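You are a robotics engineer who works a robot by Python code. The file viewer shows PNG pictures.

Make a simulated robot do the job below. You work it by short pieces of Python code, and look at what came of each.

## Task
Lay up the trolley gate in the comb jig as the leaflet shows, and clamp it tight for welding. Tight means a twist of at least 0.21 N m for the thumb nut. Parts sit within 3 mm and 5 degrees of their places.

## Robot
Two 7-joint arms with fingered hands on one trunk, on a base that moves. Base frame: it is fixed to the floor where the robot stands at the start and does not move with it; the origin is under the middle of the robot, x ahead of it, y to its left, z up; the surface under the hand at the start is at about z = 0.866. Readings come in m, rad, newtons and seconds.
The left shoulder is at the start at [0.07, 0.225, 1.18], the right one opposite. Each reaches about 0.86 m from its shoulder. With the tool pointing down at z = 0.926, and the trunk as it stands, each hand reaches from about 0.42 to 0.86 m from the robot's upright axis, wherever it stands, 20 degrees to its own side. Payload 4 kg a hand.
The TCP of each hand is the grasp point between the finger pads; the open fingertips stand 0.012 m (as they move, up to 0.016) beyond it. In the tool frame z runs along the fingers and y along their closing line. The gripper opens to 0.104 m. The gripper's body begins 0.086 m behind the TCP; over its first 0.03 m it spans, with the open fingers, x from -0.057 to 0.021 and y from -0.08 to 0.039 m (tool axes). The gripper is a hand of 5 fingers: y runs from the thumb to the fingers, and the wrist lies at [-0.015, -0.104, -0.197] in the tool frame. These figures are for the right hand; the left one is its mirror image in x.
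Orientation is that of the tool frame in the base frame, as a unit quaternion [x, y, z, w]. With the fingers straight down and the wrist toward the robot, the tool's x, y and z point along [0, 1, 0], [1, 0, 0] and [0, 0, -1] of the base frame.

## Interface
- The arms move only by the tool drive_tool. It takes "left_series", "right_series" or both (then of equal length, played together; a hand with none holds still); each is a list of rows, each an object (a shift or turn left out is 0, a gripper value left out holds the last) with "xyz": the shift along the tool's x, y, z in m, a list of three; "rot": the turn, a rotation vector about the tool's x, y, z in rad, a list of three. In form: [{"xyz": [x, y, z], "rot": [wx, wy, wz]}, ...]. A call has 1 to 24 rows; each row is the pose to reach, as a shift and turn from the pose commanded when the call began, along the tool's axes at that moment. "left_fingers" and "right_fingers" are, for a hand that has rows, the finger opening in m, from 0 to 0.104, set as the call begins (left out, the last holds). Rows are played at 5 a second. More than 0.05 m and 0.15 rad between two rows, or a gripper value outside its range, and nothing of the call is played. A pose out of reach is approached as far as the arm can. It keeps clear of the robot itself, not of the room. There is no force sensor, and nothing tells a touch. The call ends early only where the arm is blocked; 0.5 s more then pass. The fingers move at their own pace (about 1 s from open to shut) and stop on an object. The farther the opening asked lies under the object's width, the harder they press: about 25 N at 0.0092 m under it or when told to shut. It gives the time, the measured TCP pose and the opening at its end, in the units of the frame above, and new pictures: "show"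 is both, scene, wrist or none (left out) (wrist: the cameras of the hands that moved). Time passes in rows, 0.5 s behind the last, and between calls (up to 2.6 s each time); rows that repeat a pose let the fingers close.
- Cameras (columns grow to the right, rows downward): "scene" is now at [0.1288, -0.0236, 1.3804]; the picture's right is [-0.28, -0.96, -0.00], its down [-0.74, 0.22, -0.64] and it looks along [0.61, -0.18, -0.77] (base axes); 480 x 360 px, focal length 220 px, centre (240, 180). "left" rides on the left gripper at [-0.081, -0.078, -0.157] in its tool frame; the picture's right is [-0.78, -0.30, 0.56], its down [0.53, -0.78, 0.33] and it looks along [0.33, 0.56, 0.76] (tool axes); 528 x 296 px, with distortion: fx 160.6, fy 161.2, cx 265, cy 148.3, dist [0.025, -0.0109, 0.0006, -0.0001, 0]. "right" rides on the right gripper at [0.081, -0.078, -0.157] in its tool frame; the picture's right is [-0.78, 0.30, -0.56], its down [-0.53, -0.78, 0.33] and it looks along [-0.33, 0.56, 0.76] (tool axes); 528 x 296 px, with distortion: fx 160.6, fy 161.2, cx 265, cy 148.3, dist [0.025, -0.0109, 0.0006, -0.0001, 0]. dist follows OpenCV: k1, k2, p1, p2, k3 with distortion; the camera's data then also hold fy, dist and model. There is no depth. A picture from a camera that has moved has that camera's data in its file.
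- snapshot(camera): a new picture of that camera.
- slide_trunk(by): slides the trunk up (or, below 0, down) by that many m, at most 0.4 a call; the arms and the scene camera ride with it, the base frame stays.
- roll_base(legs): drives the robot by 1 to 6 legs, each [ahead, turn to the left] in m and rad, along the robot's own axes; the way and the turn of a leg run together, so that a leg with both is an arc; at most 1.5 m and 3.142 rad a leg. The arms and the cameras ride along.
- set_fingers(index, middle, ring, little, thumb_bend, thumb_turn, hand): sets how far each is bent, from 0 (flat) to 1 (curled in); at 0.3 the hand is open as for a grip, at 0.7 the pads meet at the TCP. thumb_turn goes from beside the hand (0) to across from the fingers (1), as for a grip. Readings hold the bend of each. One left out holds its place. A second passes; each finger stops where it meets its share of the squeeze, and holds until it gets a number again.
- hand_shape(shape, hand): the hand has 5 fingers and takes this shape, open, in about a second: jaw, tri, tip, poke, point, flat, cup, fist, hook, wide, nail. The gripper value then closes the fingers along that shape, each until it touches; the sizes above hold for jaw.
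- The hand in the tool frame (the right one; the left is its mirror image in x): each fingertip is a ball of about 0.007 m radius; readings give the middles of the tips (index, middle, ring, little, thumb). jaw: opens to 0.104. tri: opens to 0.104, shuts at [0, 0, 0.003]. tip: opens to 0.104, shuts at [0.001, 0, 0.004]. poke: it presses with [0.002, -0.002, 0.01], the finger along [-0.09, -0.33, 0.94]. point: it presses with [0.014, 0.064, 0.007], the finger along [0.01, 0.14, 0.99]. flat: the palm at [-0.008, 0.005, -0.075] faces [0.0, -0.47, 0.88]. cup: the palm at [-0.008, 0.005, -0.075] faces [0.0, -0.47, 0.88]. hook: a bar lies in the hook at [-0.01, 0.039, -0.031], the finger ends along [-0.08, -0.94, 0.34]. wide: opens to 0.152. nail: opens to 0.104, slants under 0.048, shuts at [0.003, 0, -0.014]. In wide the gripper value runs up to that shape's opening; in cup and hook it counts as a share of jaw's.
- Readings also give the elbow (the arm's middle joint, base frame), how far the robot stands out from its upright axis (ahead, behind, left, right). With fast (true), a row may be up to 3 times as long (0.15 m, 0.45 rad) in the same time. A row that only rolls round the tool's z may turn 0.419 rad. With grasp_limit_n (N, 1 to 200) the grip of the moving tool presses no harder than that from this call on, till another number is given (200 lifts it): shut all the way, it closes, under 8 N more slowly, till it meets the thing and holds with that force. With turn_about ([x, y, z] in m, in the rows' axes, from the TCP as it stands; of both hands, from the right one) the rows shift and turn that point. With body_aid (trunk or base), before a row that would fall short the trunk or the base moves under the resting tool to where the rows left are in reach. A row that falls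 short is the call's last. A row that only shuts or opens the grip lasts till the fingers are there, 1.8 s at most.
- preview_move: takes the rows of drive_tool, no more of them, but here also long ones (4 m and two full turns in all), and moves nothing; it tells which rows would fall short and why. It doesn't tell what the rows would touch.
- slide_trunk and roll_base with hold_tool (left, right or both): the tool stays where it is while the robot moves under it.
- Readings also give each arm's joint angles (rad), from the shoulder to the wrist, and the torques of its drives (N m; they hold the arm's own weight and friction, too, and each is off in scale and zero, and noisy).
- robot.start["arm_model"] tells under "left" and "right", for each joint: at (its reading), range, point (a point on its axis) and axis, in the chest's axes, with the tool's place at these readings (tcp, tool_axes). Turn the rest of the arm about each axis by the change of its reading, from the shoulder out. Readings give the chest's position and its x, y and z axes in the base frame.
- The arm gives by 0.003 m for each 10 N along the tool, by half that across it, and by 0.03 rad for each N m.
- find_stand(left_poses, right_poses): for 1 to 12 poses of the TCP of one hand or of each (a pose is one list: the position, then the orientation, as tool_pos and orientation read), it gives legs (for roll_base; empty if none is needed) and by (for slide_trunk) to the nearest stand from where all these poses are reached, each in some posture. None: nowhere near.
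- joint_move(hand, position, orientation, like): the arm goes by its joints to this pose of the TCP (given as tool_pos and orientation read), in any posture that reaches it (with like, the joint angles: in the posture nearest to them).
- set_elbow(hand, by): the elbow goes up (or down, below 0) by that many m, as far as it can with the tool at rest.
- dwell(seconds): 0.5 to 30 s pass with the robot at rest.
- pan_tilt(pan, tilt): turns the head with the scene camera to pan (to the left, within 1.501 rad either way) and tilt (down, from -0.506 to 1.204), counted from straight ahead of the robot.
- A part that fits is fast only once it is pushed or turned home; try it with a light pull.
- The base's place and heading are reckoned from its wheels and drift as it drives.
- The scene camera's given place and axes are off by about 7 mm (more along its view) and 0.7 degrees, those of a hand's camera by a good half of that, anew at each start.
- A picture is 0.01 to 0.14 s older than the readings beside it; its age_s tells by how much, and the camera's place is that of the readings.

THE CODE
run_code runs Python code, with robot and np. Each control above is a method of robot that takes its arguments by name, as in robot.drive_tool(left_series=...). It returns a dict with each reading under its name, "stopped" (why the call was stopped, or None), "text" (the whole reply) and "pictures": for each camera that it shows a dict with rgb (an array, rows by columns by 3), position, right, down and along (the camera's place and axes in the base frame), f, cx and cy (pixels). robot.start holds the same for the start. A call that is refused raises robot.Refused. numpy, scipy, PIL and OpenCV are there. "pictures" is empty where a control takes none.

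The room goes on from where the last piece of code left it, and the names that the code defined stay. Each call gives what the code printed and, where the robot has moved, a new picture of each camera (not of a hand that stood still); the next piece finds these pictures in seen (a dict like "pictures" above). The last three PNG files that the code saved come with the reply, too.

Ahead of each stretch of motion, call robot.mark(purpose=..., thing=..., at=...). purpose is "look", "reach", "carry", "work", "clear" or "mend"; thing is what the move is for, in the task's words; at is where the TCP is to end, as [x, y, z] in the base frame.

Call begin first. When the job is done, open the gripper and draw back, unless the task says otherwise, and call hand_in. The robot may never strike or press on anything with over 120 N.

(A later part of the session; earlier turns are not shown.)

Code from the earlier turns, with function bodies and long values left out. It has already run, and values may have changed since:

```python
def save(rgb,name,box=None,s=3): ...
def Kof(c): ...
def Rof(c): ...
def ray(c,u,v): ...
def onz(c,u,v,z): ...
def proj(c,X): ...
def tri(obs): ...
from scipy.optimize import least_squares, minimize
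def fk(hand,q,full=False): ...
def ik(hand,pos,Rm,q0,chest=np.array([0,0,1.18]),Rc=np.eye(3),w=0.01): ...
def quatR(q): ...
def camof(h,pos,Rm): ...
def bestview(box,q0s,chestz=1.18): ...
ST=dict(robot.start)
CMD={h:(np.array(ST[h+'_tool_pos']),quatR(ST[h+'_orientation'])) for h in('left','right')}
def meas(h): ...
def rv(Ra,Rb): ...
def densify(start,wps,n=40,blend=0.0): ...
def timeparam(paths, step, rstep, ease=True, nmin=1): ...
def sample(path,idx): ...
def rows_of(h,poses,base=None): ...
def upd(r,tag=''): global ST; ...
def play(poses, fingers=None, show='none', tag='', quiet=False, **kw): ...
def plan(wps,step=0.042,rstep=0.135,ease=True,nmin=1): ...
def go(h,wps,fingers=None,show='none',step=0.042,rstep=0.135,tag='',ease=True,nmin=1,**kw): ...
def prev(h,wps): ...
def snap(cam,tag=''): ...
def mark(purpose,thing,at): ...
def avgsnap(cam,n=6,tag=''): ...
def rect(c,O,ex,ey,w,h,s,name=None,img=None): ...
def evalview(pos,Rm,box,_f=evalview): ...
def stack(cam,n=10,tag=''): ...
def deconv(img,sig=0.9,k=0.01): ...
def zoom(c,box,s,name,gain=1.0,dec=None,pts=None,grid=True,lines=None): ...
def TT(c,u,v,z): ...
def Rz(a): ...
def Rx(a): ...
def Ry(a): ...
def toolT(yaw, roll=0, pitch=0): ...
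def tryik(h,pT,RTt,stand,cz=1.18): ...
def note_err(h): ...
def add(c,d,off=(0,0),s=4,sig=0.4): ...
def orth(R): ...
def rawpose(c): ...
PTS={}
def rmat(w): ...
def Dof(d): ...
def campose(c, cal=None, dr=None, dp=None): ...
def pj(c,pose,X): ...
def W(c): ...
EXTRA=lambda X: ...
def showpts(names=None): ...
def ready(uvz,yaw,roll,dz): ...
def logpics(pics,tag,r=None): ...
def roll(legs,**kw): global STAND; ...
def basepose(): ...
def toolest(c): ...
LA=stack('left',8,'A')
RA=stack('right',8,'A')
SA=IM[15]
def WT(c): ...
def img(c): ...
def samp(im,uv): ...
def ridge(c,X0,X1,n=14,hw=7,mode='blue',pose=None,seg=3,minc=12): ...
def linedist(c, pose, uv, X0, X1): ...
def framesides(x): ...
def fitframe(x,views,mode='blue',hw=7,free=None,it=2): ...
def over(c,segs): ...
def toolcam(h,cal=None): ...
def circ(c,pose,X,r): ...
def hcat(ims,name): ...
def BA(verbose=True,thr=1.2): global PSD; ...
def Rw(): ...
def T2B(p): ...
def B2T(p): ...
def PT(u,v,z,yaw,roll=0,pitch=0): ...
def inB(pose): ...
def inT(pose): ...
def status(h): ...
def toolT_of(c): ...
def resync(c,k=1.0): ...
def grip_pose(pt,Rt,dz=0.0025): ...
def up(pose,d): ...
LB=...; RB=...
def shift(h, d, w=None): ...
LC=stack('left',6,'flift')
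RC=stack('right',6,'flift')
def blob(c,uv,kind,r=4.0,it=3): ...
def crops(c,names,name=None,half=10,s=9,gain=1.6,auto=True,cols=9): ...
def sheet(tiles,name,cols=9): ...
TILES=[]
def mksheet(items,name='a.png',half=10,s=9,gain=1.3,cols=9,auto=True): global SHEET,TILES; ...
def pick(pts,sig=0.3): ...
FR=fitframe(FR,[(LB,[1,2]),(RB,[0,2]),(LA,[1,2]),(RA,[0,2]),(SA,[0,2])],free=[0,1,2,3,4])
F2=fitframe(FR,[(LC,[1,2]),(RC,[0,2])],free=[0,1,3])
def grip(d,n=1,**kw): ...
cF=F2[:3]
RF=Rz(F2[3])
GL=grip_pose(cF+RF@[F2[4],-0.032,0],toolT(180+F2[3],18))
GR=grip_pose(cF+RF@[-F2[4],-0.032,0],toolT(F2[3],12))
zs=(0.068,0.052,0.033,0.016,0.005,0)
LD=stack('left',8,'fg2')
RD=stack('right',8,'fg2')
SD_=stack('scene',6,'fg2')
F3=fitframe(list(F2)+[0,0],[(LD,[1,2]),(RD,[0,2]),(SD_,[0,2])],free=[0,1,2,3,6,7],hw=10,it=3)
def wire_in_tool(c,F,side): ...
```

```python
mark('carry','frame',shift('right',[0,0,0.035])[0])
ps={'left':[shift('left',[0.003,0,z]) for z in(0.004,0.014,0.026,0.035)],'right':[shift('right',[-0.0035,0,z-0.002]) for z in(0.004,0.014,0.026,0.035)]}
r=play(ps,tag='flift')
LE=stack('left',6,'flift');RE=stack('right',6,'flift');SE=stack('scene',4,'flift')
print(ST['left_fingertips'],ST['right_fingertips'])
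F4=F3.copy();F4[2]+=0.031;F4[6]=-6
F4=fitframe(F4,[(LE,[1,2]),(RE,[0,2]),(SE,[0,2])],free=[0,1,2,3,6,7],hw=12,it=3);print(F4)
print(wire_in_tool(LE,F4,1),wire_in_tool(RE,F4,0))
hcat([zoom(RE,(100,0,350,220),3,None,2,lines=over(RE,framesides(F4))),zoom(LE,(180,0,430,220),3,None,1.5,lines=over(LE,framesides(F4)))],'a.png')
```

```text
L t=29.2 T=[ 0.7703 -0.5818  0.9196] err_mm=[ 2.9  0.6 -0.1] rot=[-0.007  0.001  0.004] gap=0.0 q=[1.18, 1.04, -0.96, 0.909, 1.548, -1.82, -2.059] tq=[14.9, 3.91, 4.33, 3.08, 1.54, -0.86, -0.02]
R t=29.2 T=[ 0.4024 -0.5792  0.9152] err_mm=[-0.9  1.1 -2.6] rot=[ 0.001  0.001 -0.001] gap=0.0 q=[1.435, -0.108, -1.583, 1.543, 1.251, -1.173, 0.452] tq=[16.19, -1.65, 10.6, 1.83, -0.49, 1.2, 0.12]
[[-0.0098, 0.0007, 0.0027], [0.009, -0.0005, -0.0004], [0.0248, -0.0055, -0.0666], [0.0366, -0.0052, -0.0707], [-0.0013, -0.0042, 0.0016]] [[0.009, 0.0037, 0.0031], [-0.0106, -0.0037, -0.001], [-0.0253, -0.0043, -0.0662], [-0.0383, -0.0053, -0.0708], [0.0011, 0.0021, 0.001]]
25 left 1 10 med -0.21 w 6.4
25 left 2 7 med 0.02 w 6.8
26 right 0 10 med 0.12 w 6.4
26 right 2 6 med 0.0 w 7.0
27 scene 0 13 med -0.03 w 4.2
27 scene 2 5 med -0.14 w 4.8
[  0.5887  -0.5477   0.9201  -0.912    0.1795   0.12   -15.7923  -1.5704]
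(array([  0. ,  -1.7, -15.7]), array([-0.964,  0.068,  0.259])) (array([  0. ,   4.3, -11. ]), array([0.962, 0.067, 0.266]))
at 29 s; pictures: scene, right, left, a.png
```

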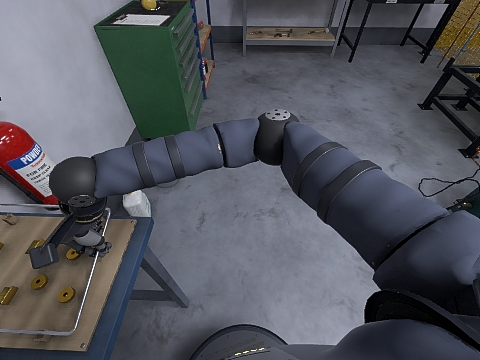

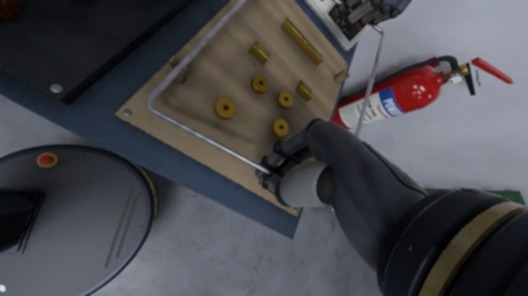

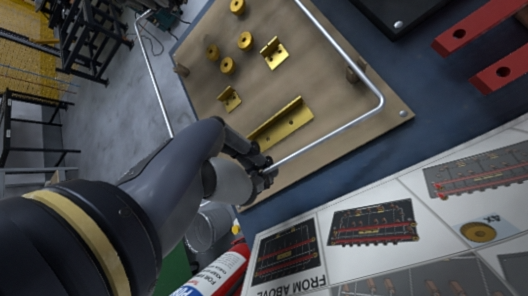

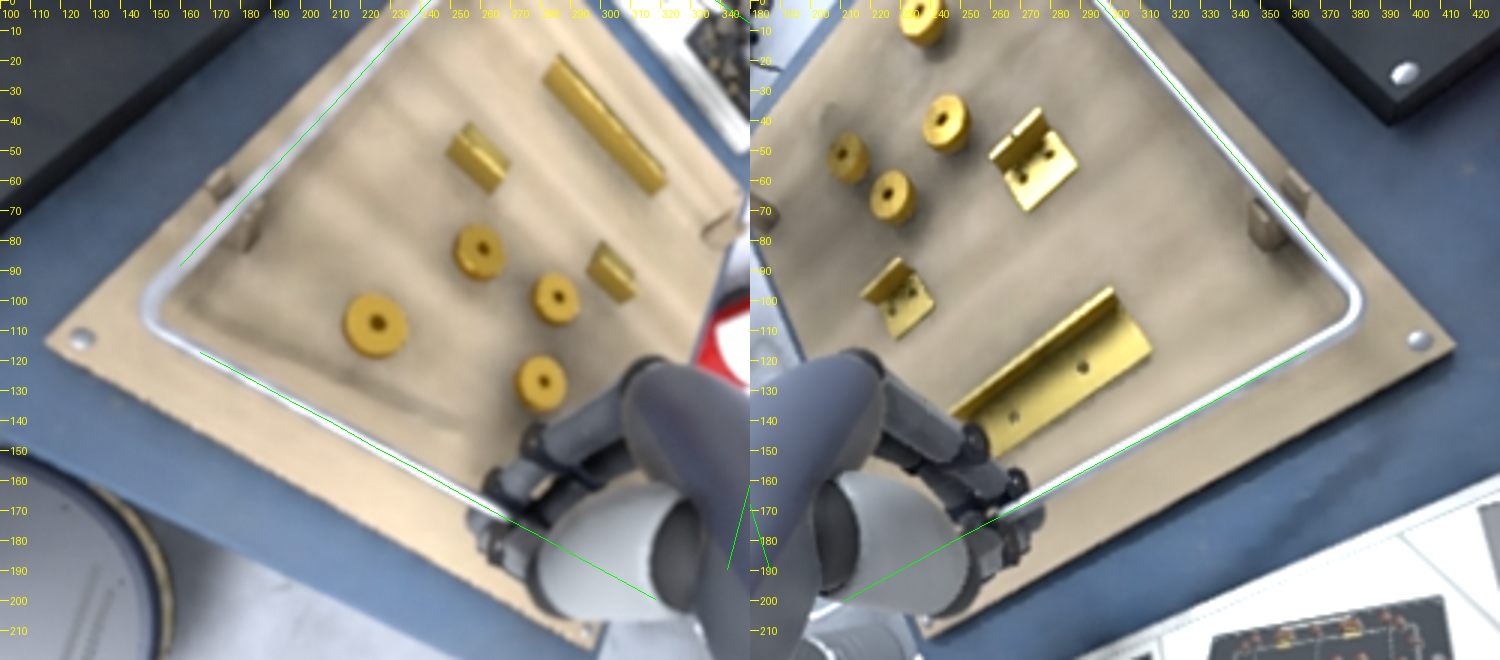

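```python
mark('mend','frame',shift('left',[0,0.062,-0.042])[0])
ps={'left':[shift('left',[-0.001,0,-z]) for z in(0.008,0.022,0.035,0.042)],'right':[shift('right',[0.001,0,-z]) for z in(0.008,0.021,0.033,0.039)]}
r=play(ps,tag='fdown')
LE=stack('left',4,'fdown');RE=stack('right',4,'fdown');SE=stack('scene',4,'fdown')
F4=fitframe(list(F2)+[0,0],[(LE,[1,2]),(RE,[0,2]),(SE,[0,2])],free=[0,1,2,3,6,7],hw=10,it=3);print(F4)
print(wire_in_tool(LE,F4,1),wire_in_tool(RE,F4,0),toolT_of(LE)[0],toolT_of(RE)[0])
```

```text
L t=30.5 T=[ 0.7709 -0.5827  0.8761] err_mm=[ 4.5 -0.3 -1.6] rot=[-0.005 -0.     0.002] gap=0.0 q=[1.11, 1.011, -0.96, 0.864, 1.539, -1.742, -2.1] tq=[13.79, 3.97, 4.24, 3.91, 2.34, -1.16, 0.09]
R t=30.5 T=[ 0.4014 -0.5813  0.8752] err_mm=[-2.9 -1.1 -3.6] rot=[ 0.002  0.    -0.001] gap=0.0 q=[1.367, -0.106, -1.632, 1.515, 1.192, -1.121, 0.443] tq=[15.74, -2.97, 10.52, 2.42, -0.88, 2.01, 0.22]
28 left 1 11 med -0.09 w 7.3
28 left 2 4 med -0.02 w 9.1
29 right 0 9 med -0.03 w 7.4
29 right 2 3 med 0.3 w 6.2
30 scene 0 12 med 0.13 w 4.0
30 scene 2 5 med -0.28 w 5.0
[ 0.5907 -0.5492  0.8914 -0.9329  0.1795  0.12   -3.2395 -1.4698]
(array([  0. ,  -5.2, -20.9]), array([-0.999,  0.004,  0.054])) (array([  0. ,   6.2, -14.4]), array([0.998, 0.022, 0.056])) [ 0.7711 -0.5834  0.8762] [ 0.4017 -0.5815  0.876 ]
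at 30 s; pictures: scene, right, left
```

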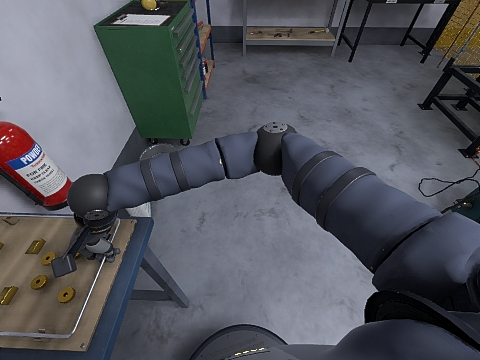

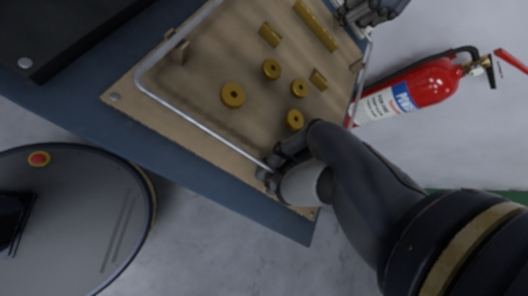

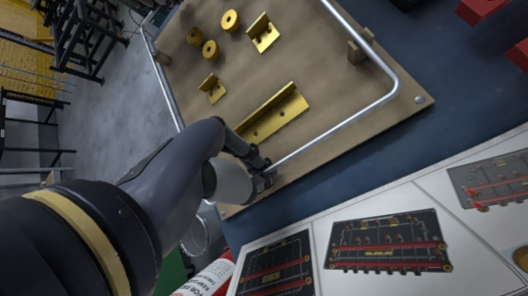

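```python
r=grip({'left':0.024,'right':0.024})
LE=stack('left',4,'fopen');RE=stack('right',4,'fopen');SE=stack('scene',4,'fopen')
F5=fitframe(list(F2)+[0,0],[(LE,[1,2]),(RE,[0,2]),(SE,[0,2])],free=[0,1,2,3,6,7],hw=10,it=3);print(F5)
print(wire_in_tool(LE,F5,1),wire_in_tool(RE,F5,0),toolT_of(LE)[0],toolT_of(RE)[0])
F6=fitframe(list(F2),[(LE,[1,2]),(RE,[0,2]),(SE,[0,2])],free=[0,1,3],hw=10,it=2);print(F6)
```

```text
L t=32.4 T=[ 0.7674 -0.5844  0.8775] err_mm=[ 1.  -2.  -0.2] rot=[-0.003  0.001  0.   ] gap=0.0255 q=[1.105, 1.014, -0.958, 0.878, 1.543, -1.74, -2.093] tq=[15.05, 6.31, 4.17, 2.14, 0.74, -0.21, -0.06]
   tips [[-9.1, 18.4, 4.1], [8.1, 18.8, 2.9], [0.3, -20.1, 3.4]] [0.61, 0.6, 0.95, 0.96, 0.59, 1.0]
R t=32.4 T=[ 0.4045 -0.5812  0.8772] err_mm=[ 0.2 -0.9 -1.6] rot=[ 0.002 -0.001  0.002] gap=0.0241 q=[1.37, -0.113, -1.63, 1.508, 1.194, -1.121, 0.438] tq=[14.43, -1.48, 8.3, 2.66, -0.12, 0.42, 0.08]
   tips [[9.6, 18.6, 4.0], [-8.7, 18.9, 3.8], [0.4, -19.7, 2.3]] [0.61, 0.61, 0.95, 0.97, 0.6, 1.0]
31 left 1 10 med -0.05 w 7.0
31 left 2 5 med 0.03 w 9.1
32 right 0 11 med 0.14 w 7.3
32 right 2 5 med 0.54 w 7.3
33 scene 0 13 med -0.07 w 3.9
33 scene 2 5 med -0.25 w 4.9
[ 0.592  -0.5491  0.8855 -0.9241  0.1795  0.12   -0.8664 -1.2075]
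(array([  0. ,  -7.3, -11.1]), array([-1.   , -0.007,  0.014])) (array([ 0. ,  6.8, -6.4]), array([1.   , 0.015, 0.013])) [ 0.7673 -0.5847  0.8769] [ 0.404  -0.5804  0.8773]
31 left 1 11 med -0.24 w 6.8
31 left 2 5 med 0.0 w 9.2
32 right 0 11 med 0.66 w 7.3
32 right 2 4 med 0.49 w 7.8
33 scene 0 13 med -0.02 w 3.9
33 scene 2 5 med -0.52 w 4.9
[ 0.5914 -0.5485  0.8823 -0.4183  0.1795  0.12  ]
at 32 s; pictures: scene, right, left
```

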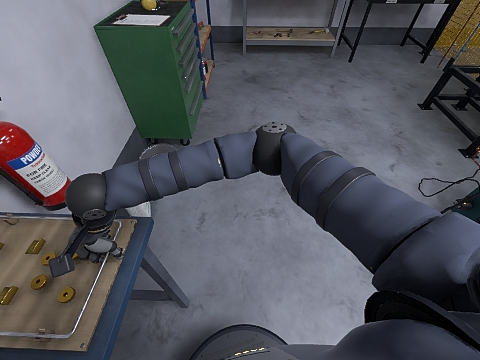

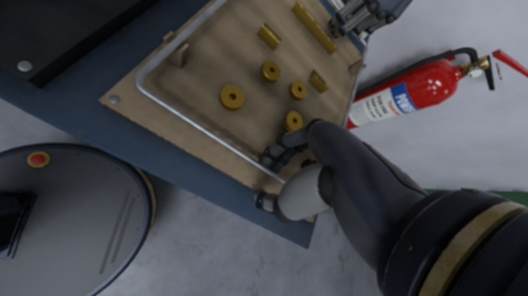

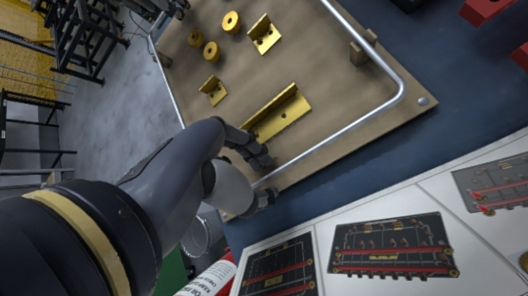

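```python
resync(LE,0.6);resync(RE,0.6)
cF=F6[:3];RF=Rz(F6[3])
GL=grip_pose(cF+RF@[F6[4],0.030,0],toolT(180+F6[3],12),0.004);GR=grip_pose(cF+RF@[-F6[4],-0.030,0],toolT(F6[3],12),0.004)
mark('mend','frame',T2B(GL[0]))
l0=CMD['left'];l1=inB(GL)
mid=(l0[0]*0.85+l1[0]*0.15+Rw()@np.array([0.003,0,0.006]),l0[1])
ps=plan({'left':[mid,l1],'right':[inB(GR),inB(GR)]},step=0.025)
r=robot.preview_move(left_series=rows_of('left',ps['left']),right_series=rows_of('right',ps['right']));print(r['text'][:100])
r=play(ps,tag='fg3')
LF=stack('left',4,'fg3');RF_=stack('right',4,'fg3')
F7=fitframe(list(F6),[(LF,[1,2]),(RF_,[0,2])],free=[0,1,3],hw=10,it=2);print(F7)
print(wire_in_tool(LF,F7,1),wire_in_tool(RF_,F7,0))
```

```text
left resync [ 0.9 -2.3 -0.8] [-3.4  0.9  0.4]
right resync [-0.3 -0.1 -1.4] [ 0.9 -1.1  1.4]
every row is in reach
left fingertips at the last pose, as now bent (base frame): [[0.636, -0.648, 0
L t=33.7 T=[ 0.7694 -0.5219  0.8866] err_mm=[-0.9 -2.1  0.4] rot=[-0.001 -0.009 -0.001] gap=0.0255 q=[1.014, 1.18, -0.939, 0.983, 1.702, -1.785, -2.133] tq=[11.73, 9.1, 4.5, 1.84, 0.92, -0.21, -0.02]
R t=33.7 T=[ 0.4116 -0.5779  0.8859] err_mm=[-1.  -0.7 -0.3] rot=[ 0.001 -0.001  0.004] gap=0.0241 q=[1.381, -0.138, -1.616, 1.485, 1.208, -1.133, 0.435] tq=[14.5, -1.56, 7.95, 2.69, -0.15, 0.38, 0.1]
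34 left 1 11 med -0.11 w 5.7
34 left 2 11 med -0.26 w 6.1
35 right 0 11 med 0.16 w 6.6
35 right 2 7 med 0.35 w 7.5
[ 0.5915 -0.549   0.8823 -0.4191  0.1795  0.12  ]
(array([ 0. , -0.5,  4.5]), array([-1.   ,  0.   , -0.002])) (array([0. , 1.4, 4. ]), array([1.   , 0.004, 0.001]))
at 34 s; pictures: scene, right, left
```

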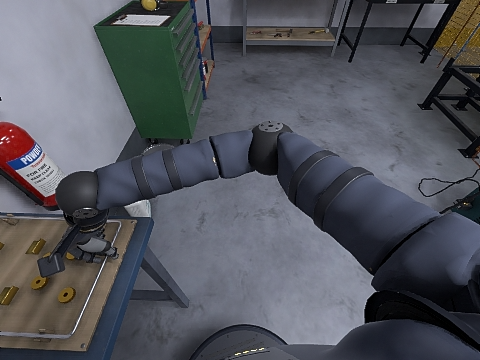

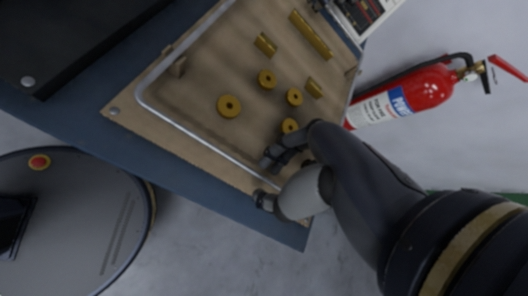

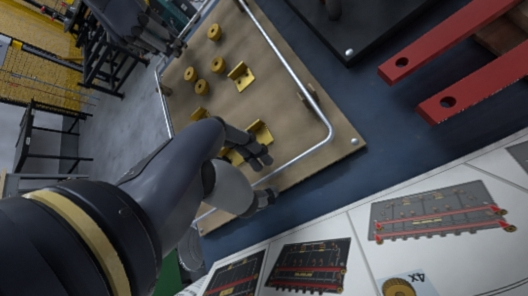

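```python
r=grip({'left':0,'right':0},grasp_limit_n=7)
print(r['text'][:300])
LF=stack('left',4,'fg3');RF_=stack('right',4,'fg3')
hcat([zoom(RF_,(225,130,315,220),9,None,2.5,(0.9,0.02)),zoom(LF,(215,125,305,215),9,None,2.0)],'a.png')
F7=fitframe(list(F6),[(LF,[1,2]),(RF_,[0,2])],free=[0,1,2,3],hw=10,it=2);print(F7)
print(wire_in_tool(LF,F7,1),wire_in_tool(RF_,F7,0))
```

```text
L t=35.6 T=[ 0.7697 -0.521   0.8852] err_mm=[-0.5 -1.2 -1. ] rot=[-0.001 -0.009 -0.001] gap=0.0006 q=[1.012, 1.182, -0.939, 0.986, 1.703, -1.782, -2.129] tq=[12.5, 8.9, 4.96, 1.38, 0.72, -0.24, -0.11]
   tips [[-10.2, 6.1, 4.3], [9.4, 7.3, 4.9], [-0.1, -9.0, 2.6]] [0.69, 0.7, 0.99, 1.0, 0.69, 1.0]
R t=35.6 T=[ 0.4119 -0.5778  0.8857] err_mm=[-0.7 -0.6 -0.5] rot=[ 0.001 -0.001  0.004] gap=0.0027 q=[1.381, -0.138, -1.616, 1.485, 1.206, -1.133, 0.435] tq=[14.49, -0.8, 8.23, 2.56, -0.11, 0.26, 0.09]
   tips [[9.3, 8.6, 4.1], [-8.9, 8.5, 4.3], [-0.1, -9.0, 3.0]] [0.69, 0.69, 0.99, 1.0, 0.69, 1.0]
t: 35.6
left_tool_pos: [0.6507, -0.662, 0.8852]
left_orientation: [-0.626, 0.772, -0.085, 0.068]
left_finger_gap: 0.0006
left_shape: tri
left_bend: [0.69, 0.7, 0.99, 1.0, 0.69, 1.0]
left_fingertips: [[-0.0102, 0.0061, 0.0043], [0.0094, 0.0073, 0.0049], [0.0252, -0.0068, -0.061], [0.0364, -0.0078, -0
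36 left 1 10 med -0.07 w 5.7
36 left 2 11 med -0.13 w 6.2
37 right 0 9 med 0.08 w 7.0
37 right 2 7 med 0.22 w 7.5
[ 0.5913 -0.5493  0.8825 -0.593   0.1795  0.12  ]
(array([ 0. , -1.1,  3.2]), array([-1.   , -0.004, -0.001])) (array([0. , 0.8, 3.7]), array([1.   , 0.007, 0.001]))
at 36 s; pictures: scene, right, left, a.png
```

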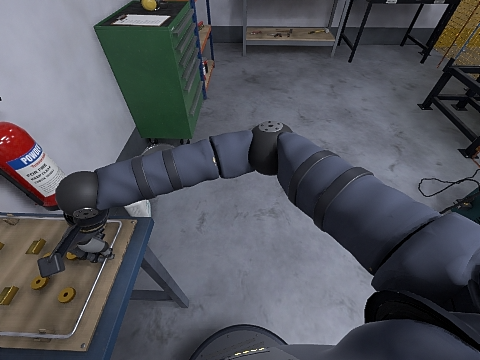

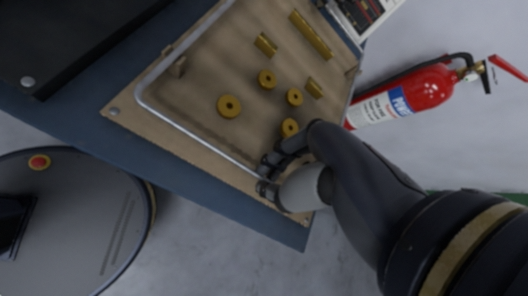

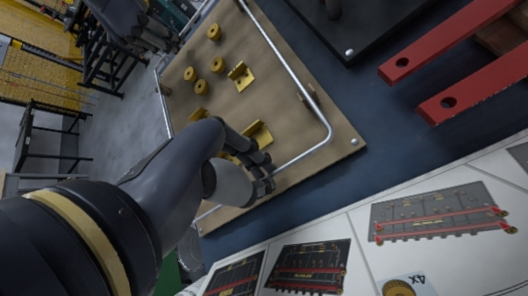

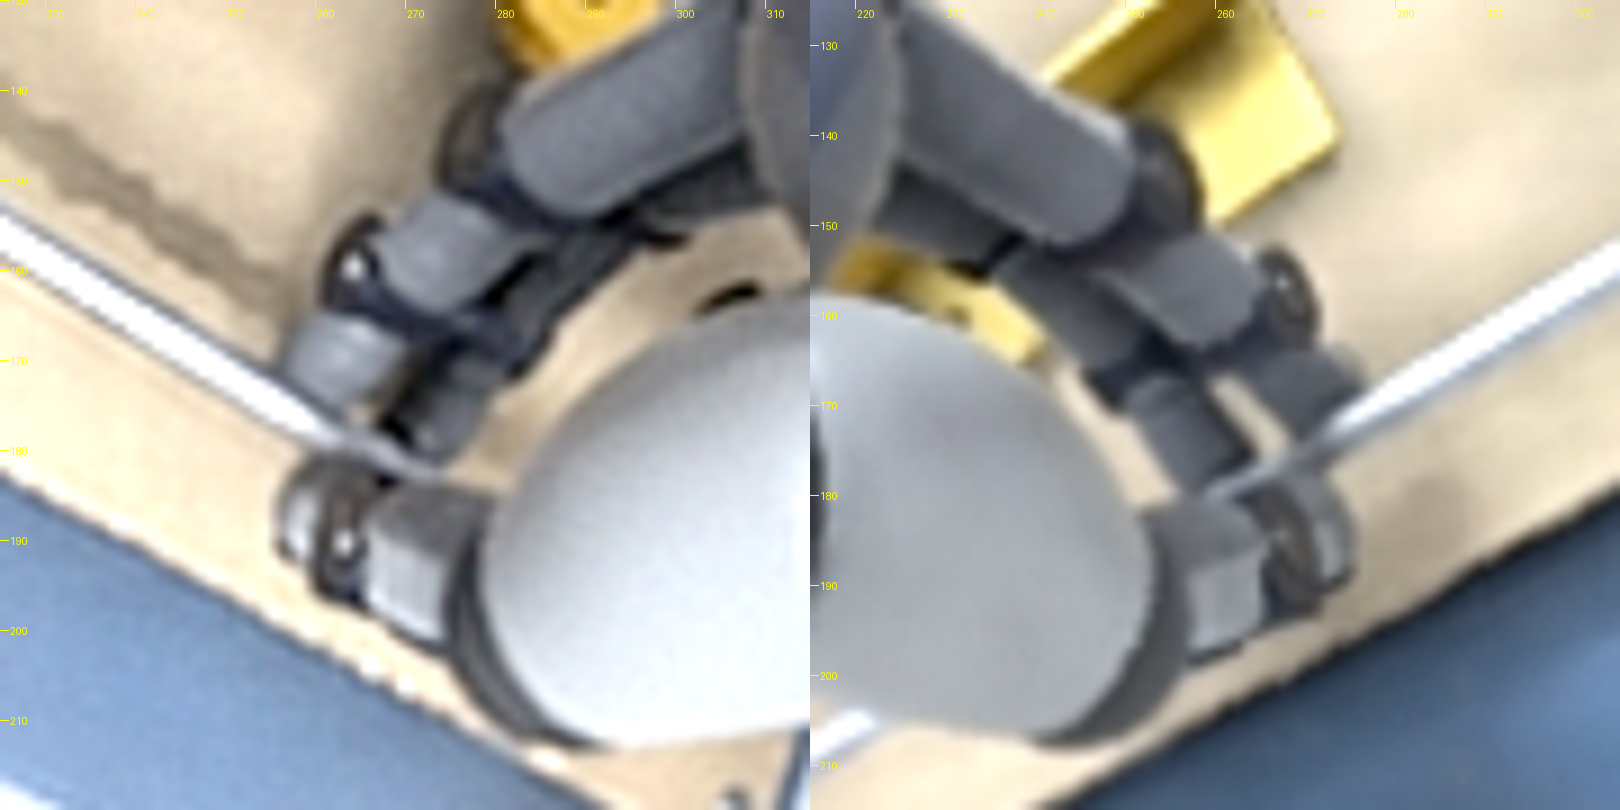

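```python
mark('carry','frame',shift('right',[0,0,0.03])[0])
r=play({h:[shift(h,[0,0,z]) for z in(0.003,0.010,0.02,0.028,0.03)] for h in CMD},tag='flift')
print(ST['left_fingertips'],ST['right_fingertips'])
LG=stack('left',4,'flift');RG=stack('right',4,'flift');SG=stack('scene',4,'flift')
F8=np.r_[F7,0,0];F8[2]+=0.03
F8=fitframe(F8,[(LG,[1,2]),(RG,[0,2]),(SG,[0,2])],free=[0,1,2,3,6],hw=10,it=3);print(F8)
print(wire_in_tool(LG,F8,1),wire_in_tool(RG,F8,0))
hcat([zoom(RG,(100,0,380,220),3,None,2,lines=over(RG,framesides(F8))),zoom(LG,(150,0,430,220),3,None,1.5,lines=over(LG,framesides(F8)))],'a.png')
```

```text
L t=37.2 T=[ 0.7699 -0.5206  0.9141] err_mm=[-0.4 -0.7 -2.1] rot=[-0.002 -0.009  0.001] gap=0.0003 q=[1.061, 1.194, -0.92, 1.005, 1.695, -1.847, -2.103] tq=[13.15, 8.04, 4.9, 1.47, 0.69, -0.32, -0.09]
R t=37.2 T=[ 0.4127 -0.578   0.9165] err_mm=[ 0.1 -0.8  0.3] rot=[ 0.001 -0.001  0.004] gap=0.0031 q=[1.424, -0.14, -1.567, 1.499, 1.248, -1.182, 0.433] tq=[15.38, -1.01, 8.21, 2.5, -0.07, 0.27, 0.08]
[[-0.0087, 0.0067, 0.0054], [0.0094, 0.0073, 0.0049], [0.0253, -0.0045, -0.0662], [0.0369, -0.0046, -0.0715], [-0.0001, -0.009, 0.0026]] [[0.0093, 0.0086, 0.0041], [-0.0089, 0.0085, 0.0043], [-0.0242, -0.0049, -0.0652], [-0.0371, -0.0056, -0.0711], [0.0001, -0.0087, 0.0016]]
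38 left 1 8 med -0.12 w 5.9
38 left 2 10 med 0.05 w 6.0
39 right 0 10 med 0.11 w 6.9
39 right 2 6 med -5.18 w 4.9
40 scene 0 14 med -0.16 w 4.3
40 scene 2 4 med -0.16 w 5.2
[ 0.5922 -0.5486  0.9136 -0.7127  0.1795  0.12    0.046   0.    ]
(array([ 0. , -1.3,  2.2]), array([-1.   , -0.006, -0.001])) (array([0. , 0.1, 3.3]), array([ 1.   ,  0.008, -0.   ]))
at 37 s; pictures: scene, right, left, a.png
```

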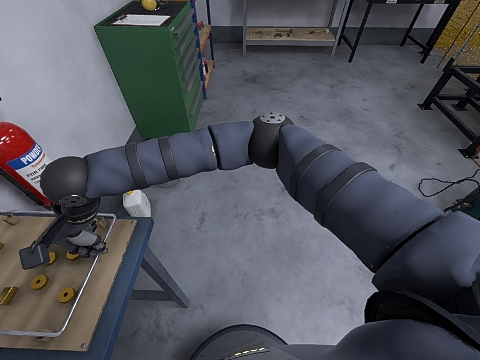

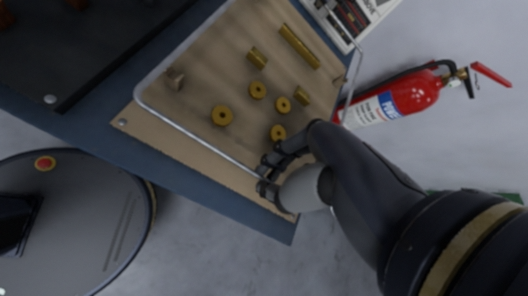

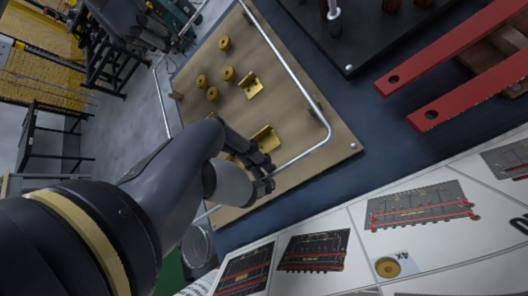

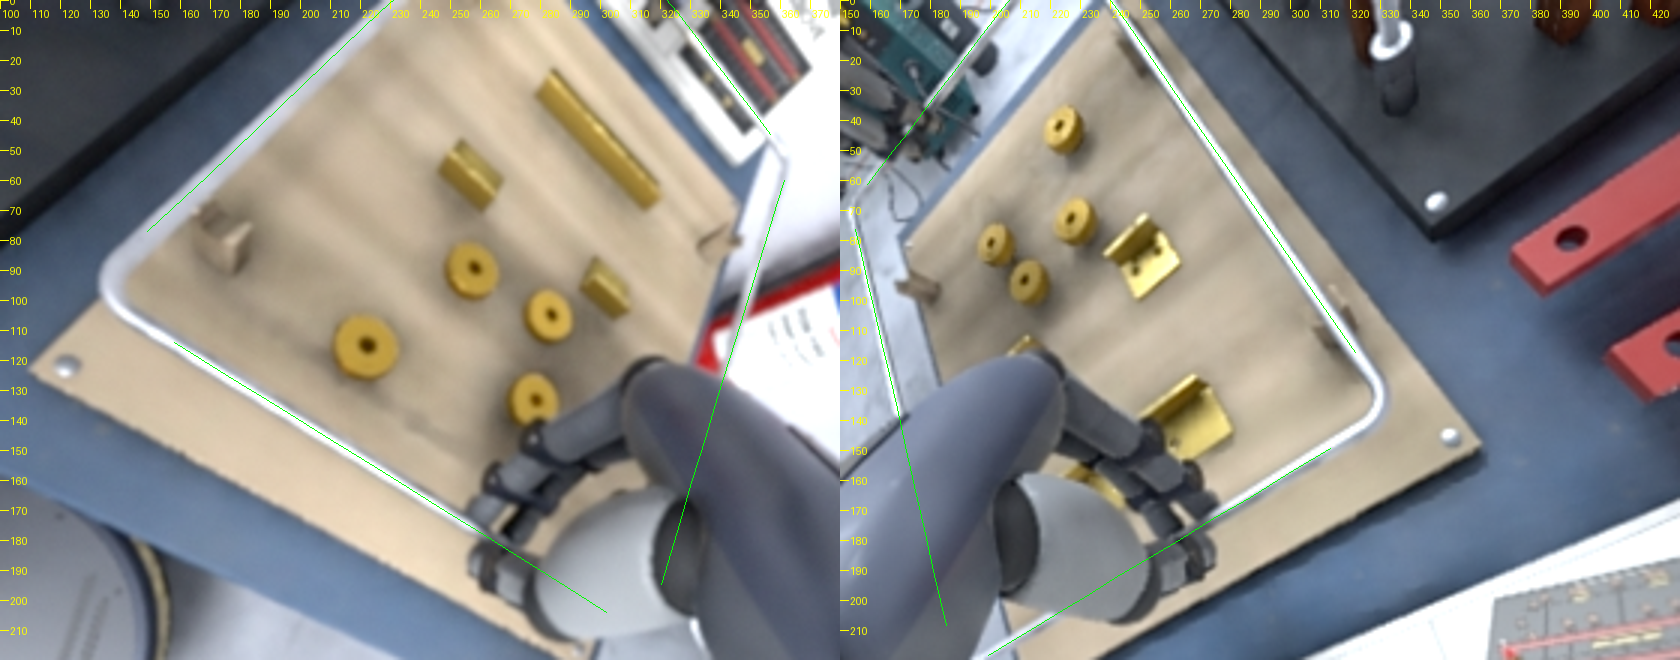

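```python
def trunk(by,**kw):
    z0=ST['chest position'][2]
    r=robot.slide_trunk(by=float(by),**kw);upd(r,'trunk');dz=ST['chest position'][2]-z0
    held=kw.get('hold_tool','')
    for h in CMD:
        if held not in(h,'both'): CMD[h]=(CMD[h][0]+[0,0,dz],CMD[h][1])
    print(r['stopped'],'trunk',dz,ST['chest position'])
    for h in CMD: status(h)
    return r
mark('carry','frame',T2B([0.5736,-0.316,0.965]))
r=trunk(0.05)
if ST['right_finger_gap']>0.001:
    r=roll([[-0.215,0],[0.03,float(np.radians(69))]])
print(ST['left_fingertips'],ST['right_fingertips'])
```

```text
None trunk 0.04730000000000012 [0.0273, -0.283, 1.2252]
L t=38.4 T=[ 0.7709 -0.5202  0.9653] err_mm=[ 0.6 -0.3  1.8] rot=[-0.001 -0.004 -0.001] gap=0.0003 q=[1.07, 1.192, -0.925, 0.998, 1.695, -1.852, -2.105] tq=[13.3, 8.65, 5.15, 1.93, 0.87, -0.4, -0.03]
R t=38.4 T=[ 0.4148 -0.5781  0.9671] err_mm=[ 2.2 -0.9  3.6] rot=[ 0.004 -0.001  0.003] gap=0.0031 q=[1.435, -0.14, -1.574, 1.497, 1.257, -1.176, 0.436] tq=[15.66, -0.7, 9.1, 2.58, -0.03, 0.31, -0.03]
None [0.0176, -0.085, -0.202] [ 0.0355 -0.0845  0.    ] 0.4262525383573692 [0.0179, -0.0882, 1.2253] [41]
L t=43.6 T=[0.4945 0.4869 0.9668] err_mm=[1.9 2.6 3.3] rot=[ 0.004 -0.002 -0.002] gap=0.0011 q=[1.07, 1.192, -0.923, 1.002, 1.695, -1.854, -2.103] tq=[12.38, 7.96, 4.61, 1.74, 0.82, -0.25, -0.09]
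R t=43.6 T=[0.4311 0.1287 0.9669] err_mm=[1.1 1.3 3.4] rot=[0.002 0.002 0.003] gap=0.0 q=[1.435, -0.138, -1.573, 1.501, 1.257, -1.176, 0.436] tq=[14.88, -1.64, 8.24, 2.77, -0.2, 0.37, 0.15]
[[-0.0088, 0.0034, 0.002], [0.0091, 0.0033, 0.0018], [0.0253, -0.0045, -0.0662], [0.0369, -0.0046, -0.0715], [-0.0006, -0.0052, 0.0008]] [[0.0085, 0.0034, 0.0037], [-0.0083, 0.0044, 0.0043], [-0.0254, -0.0042, -0.0659], [-0.036, -0.0052, -0.0705], [-0.0004, -0.0049, 0.0015]]
at 44 s; pictures: scene, right, left
```

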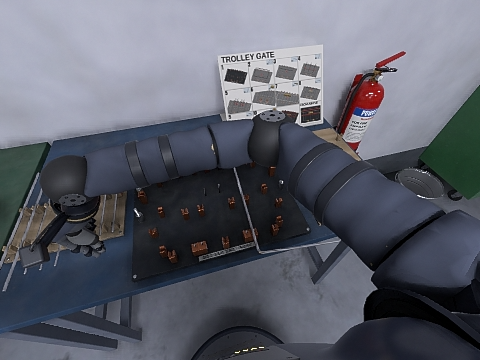

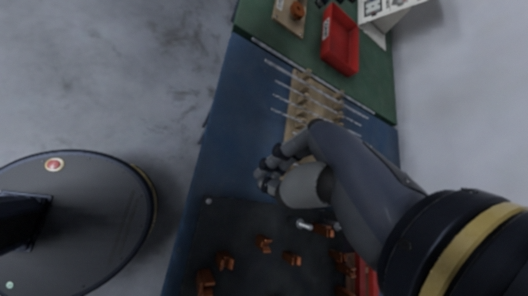

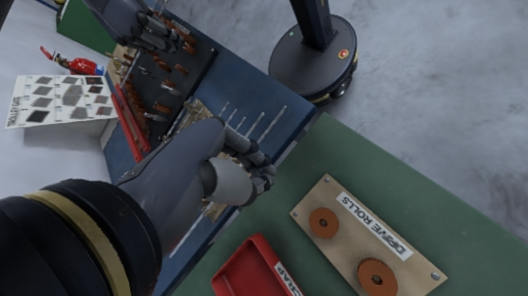

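```python
SH=stack('scene',8,'dropped');LH=stack('left',6,'dropped');RH=stack('right',6,'dropped')
zoom(SH,(200,120,380,280),8,'a.png',1.4)
zoom(LH,(60,0,280,180),7,'b.png',1.6)
zoom(RH,(170,0,420,296),4,'c.png',1.8,(0.9,0.02))
```

```text
at 44 s; pictures: a.png, b.png, c.png
```

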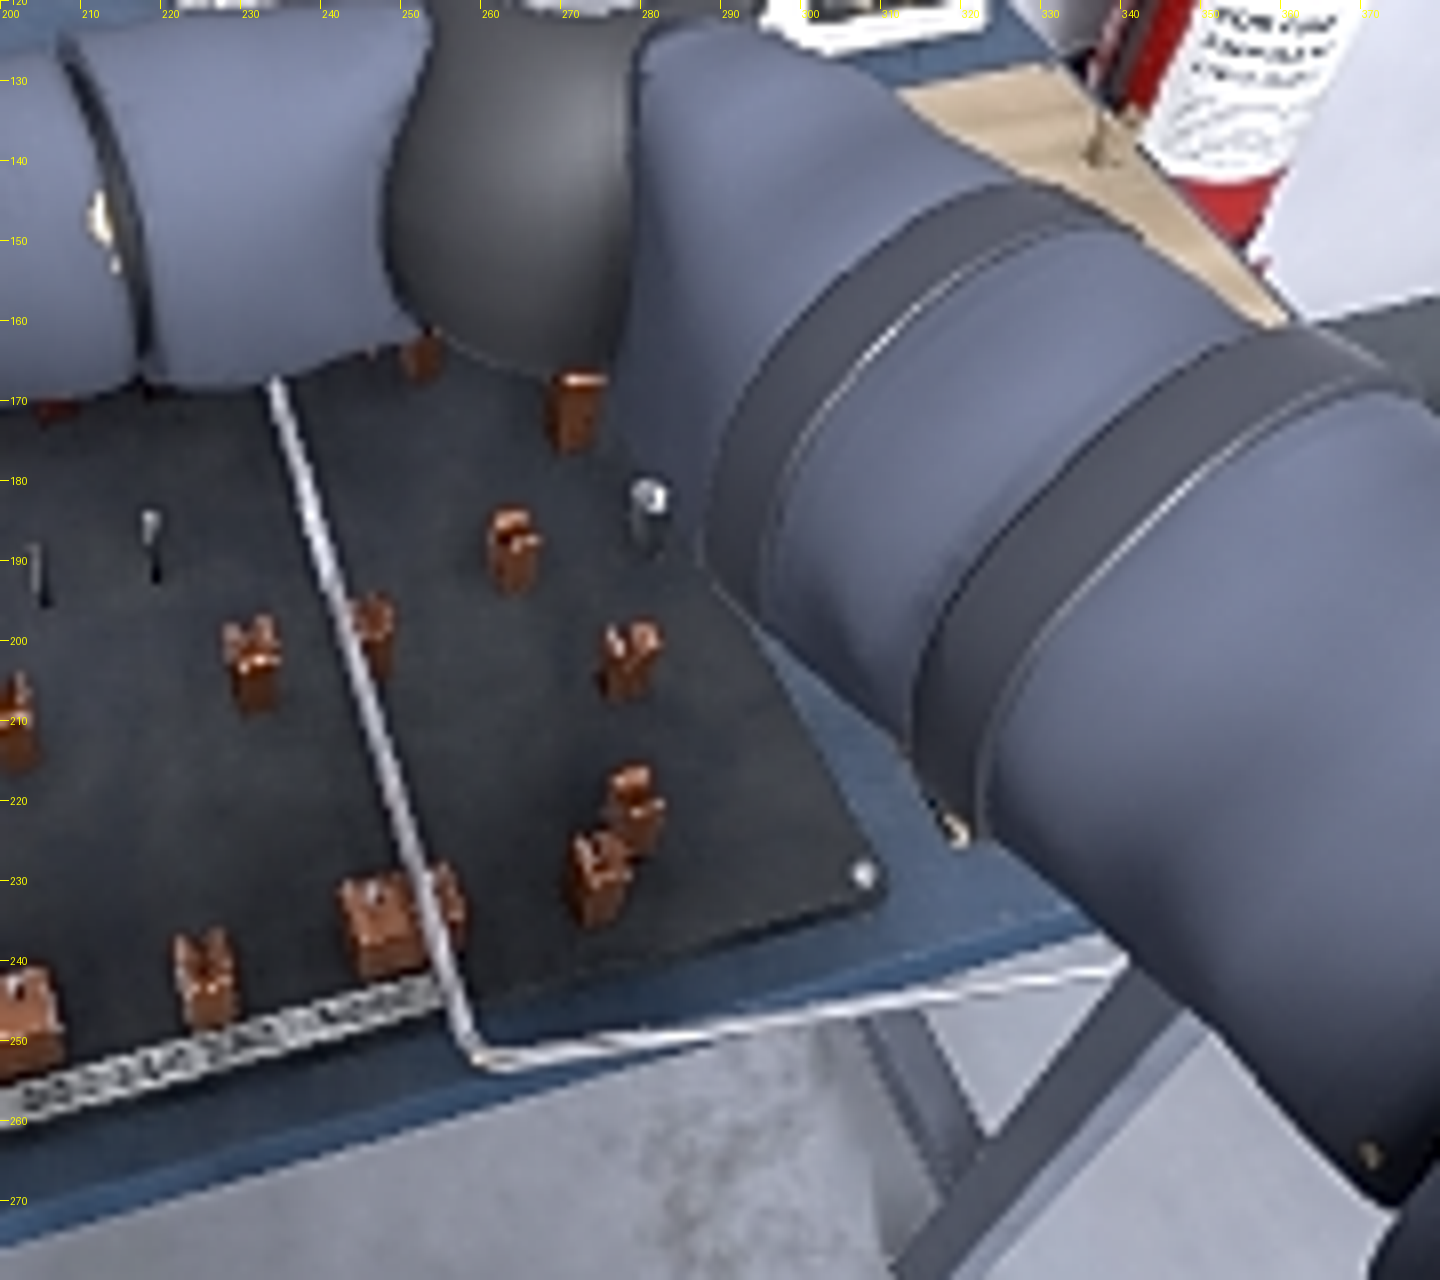

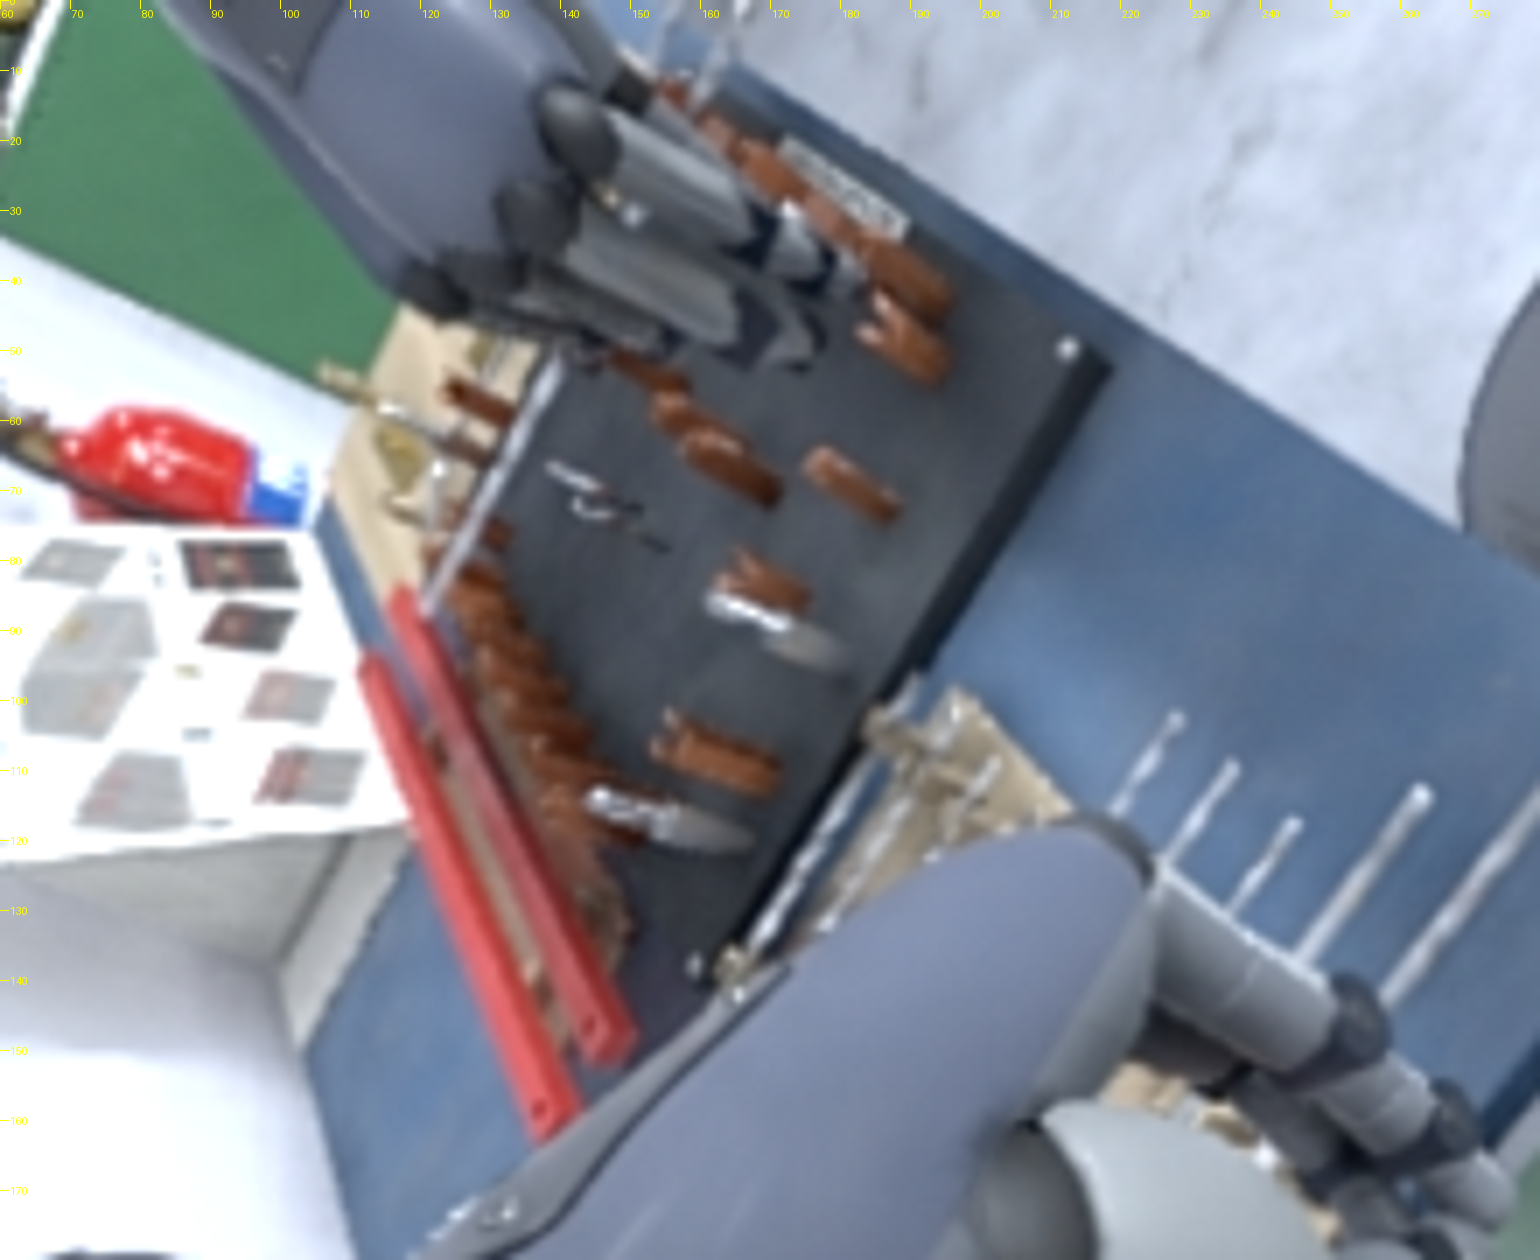

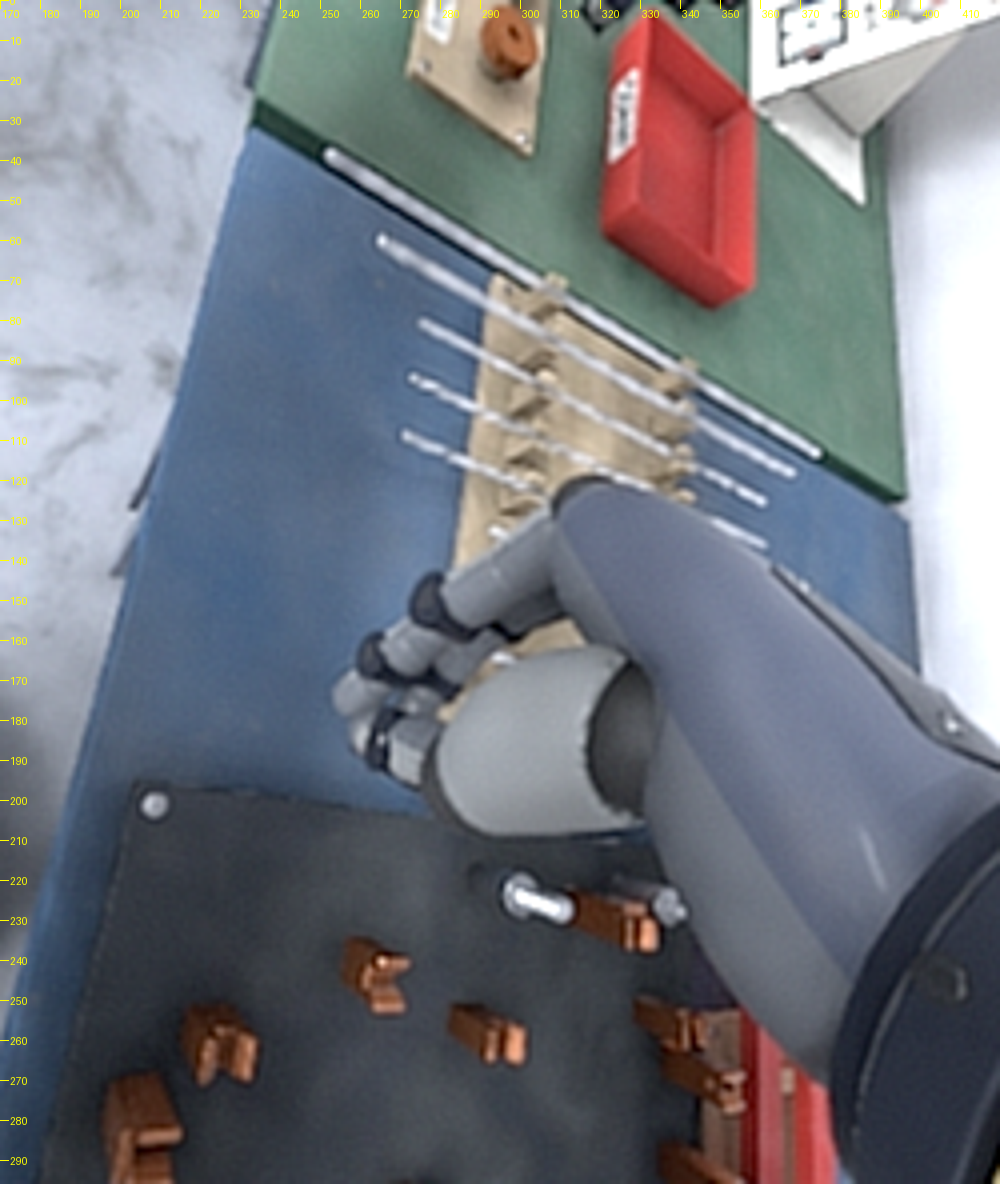

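```python
add(SH,dict(sFR=(863,874),pinR=(151,518),pinL=(34,549),t3=(376,887),t2=(17,984)),(200,120),8,0.5)
add(LH,dict(sFL=(1067,348),sBL=(694,966),hAL=(590,1025),hBL=(540,1109),stFL=(715,602,.8),stBL=(592,798,.8),pinR=(552,466),pinL=(578,502),r5n=(1178,717),r4n=(1233,767),r3n=(1296,824),r2n=(1422,794)),(60,0),7,0.5)
add(RH,dict(sFL=(154,804),stFL=(567,911,.7),stBL=(677,912,.7),r1n=(329,153),r1f=(820,454),r2n=(380,239),r2f=(795,472),r3n=(421,323),r3f=(765,502),r4n=(410,376),r4f=(766,546),r5n=(403,435)),(170,0),4,0.5)
BA(41)
# frame from the head picture (near and left side) and the left hand picture (left side)
nearpts=np.array([(275,249.4),(290,247.6),(305,245.6),(320,243.6),(338,241.3)]);leftpts=np.array([(234.6,168),(239.5,186),(245,204),(251,226),(257,247)])
lh=np.array([(60+550/7,375/7),(60+490/7,497/7),(60+440/7,585/7)])
def f(y):
    s=framesides([y[0],y[1],y[2],y[3],0.1795,0.12,y[4],y[5]])
    return np.r_[linedist(SH,campose(SH),nearpts,*s[0]),linedist(SH,campose(SH),leftpts,*s[2]),linedist(LH,campose(LH),lh,*s[2]),(y[4]-5)/20,y[5]/10]
r=least_squares(f,[0.53,-0.33,0.9,5,5,0],x_scale=[.001,.001,.001,.3,.3,.3]);print(r.x,r.fun)
F9=np.array([*r.x[:4],0.1795,0.12,*r.x[4:]])
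print(np.array(framesides(F9)))
zoom(SH,(100,100,400,290),5,'a.png',1.4,lines=over(SH,framesides(F9)))
```

```text
scene [ 1.1  6.7 -4.1 11.4  2.2  7.8] sd [1.2 1.6 1.1 2.5 1.6 1.1]
left [ 2.   0.5 -1.8 -5.6 -4.1  1.3] sd [0.6 0.7 1.1 1.8 1.6 1.3]
right [-2.2 -1.2  2.8  0.1 -2.6 -4.8] sd [0.6 0.6 1.1 1.7 1.8 1.2]
drift 2 [ 0.4 -1.6 -9.7]
drift 3 [-3.  -2.1  9.5]
42 scene dropped rms 0.33 [-0.1  0.1  0.   0.1  0.  -0. ] []
43 left dropped rms 0.37 [-0.2  0.1 -0.   0.   0.1  0.2] []
44 right dropped rms 1.86 [ 0.3 -0.3  0.4 -0.1 -0.4 -0.3] [('stBL', [8.8, 2.1])]
[ 0.5199 -0.3324  0.8787 -3.7343 11.9705  0.4633] [ 0.0882 -0.0662 -0.0222  0.0217 -0.0248  0.0153 -0.1835  0.1949 -0.0374  0.0033  0.1198 -0.3134  0.1944  0.3485  0.0463]
[[[ 0.3347 -0.4137  0.8605]
  [ 0.3468 -0.2282  0.8999]]

 [[ 0.693  -0.4365  0.8576]
  [ 0.7051 -0.251   0.897 ]]

 [[ 0.3734 -0.2054  0.9049]
  [ 0.6817 -0.225   0.9024]]

 [[ 0.3581 -0.4397  0.8551]
  [ 0.6664 -0.4593  0.8526]]]
at 44 s; pictures: a.png
```

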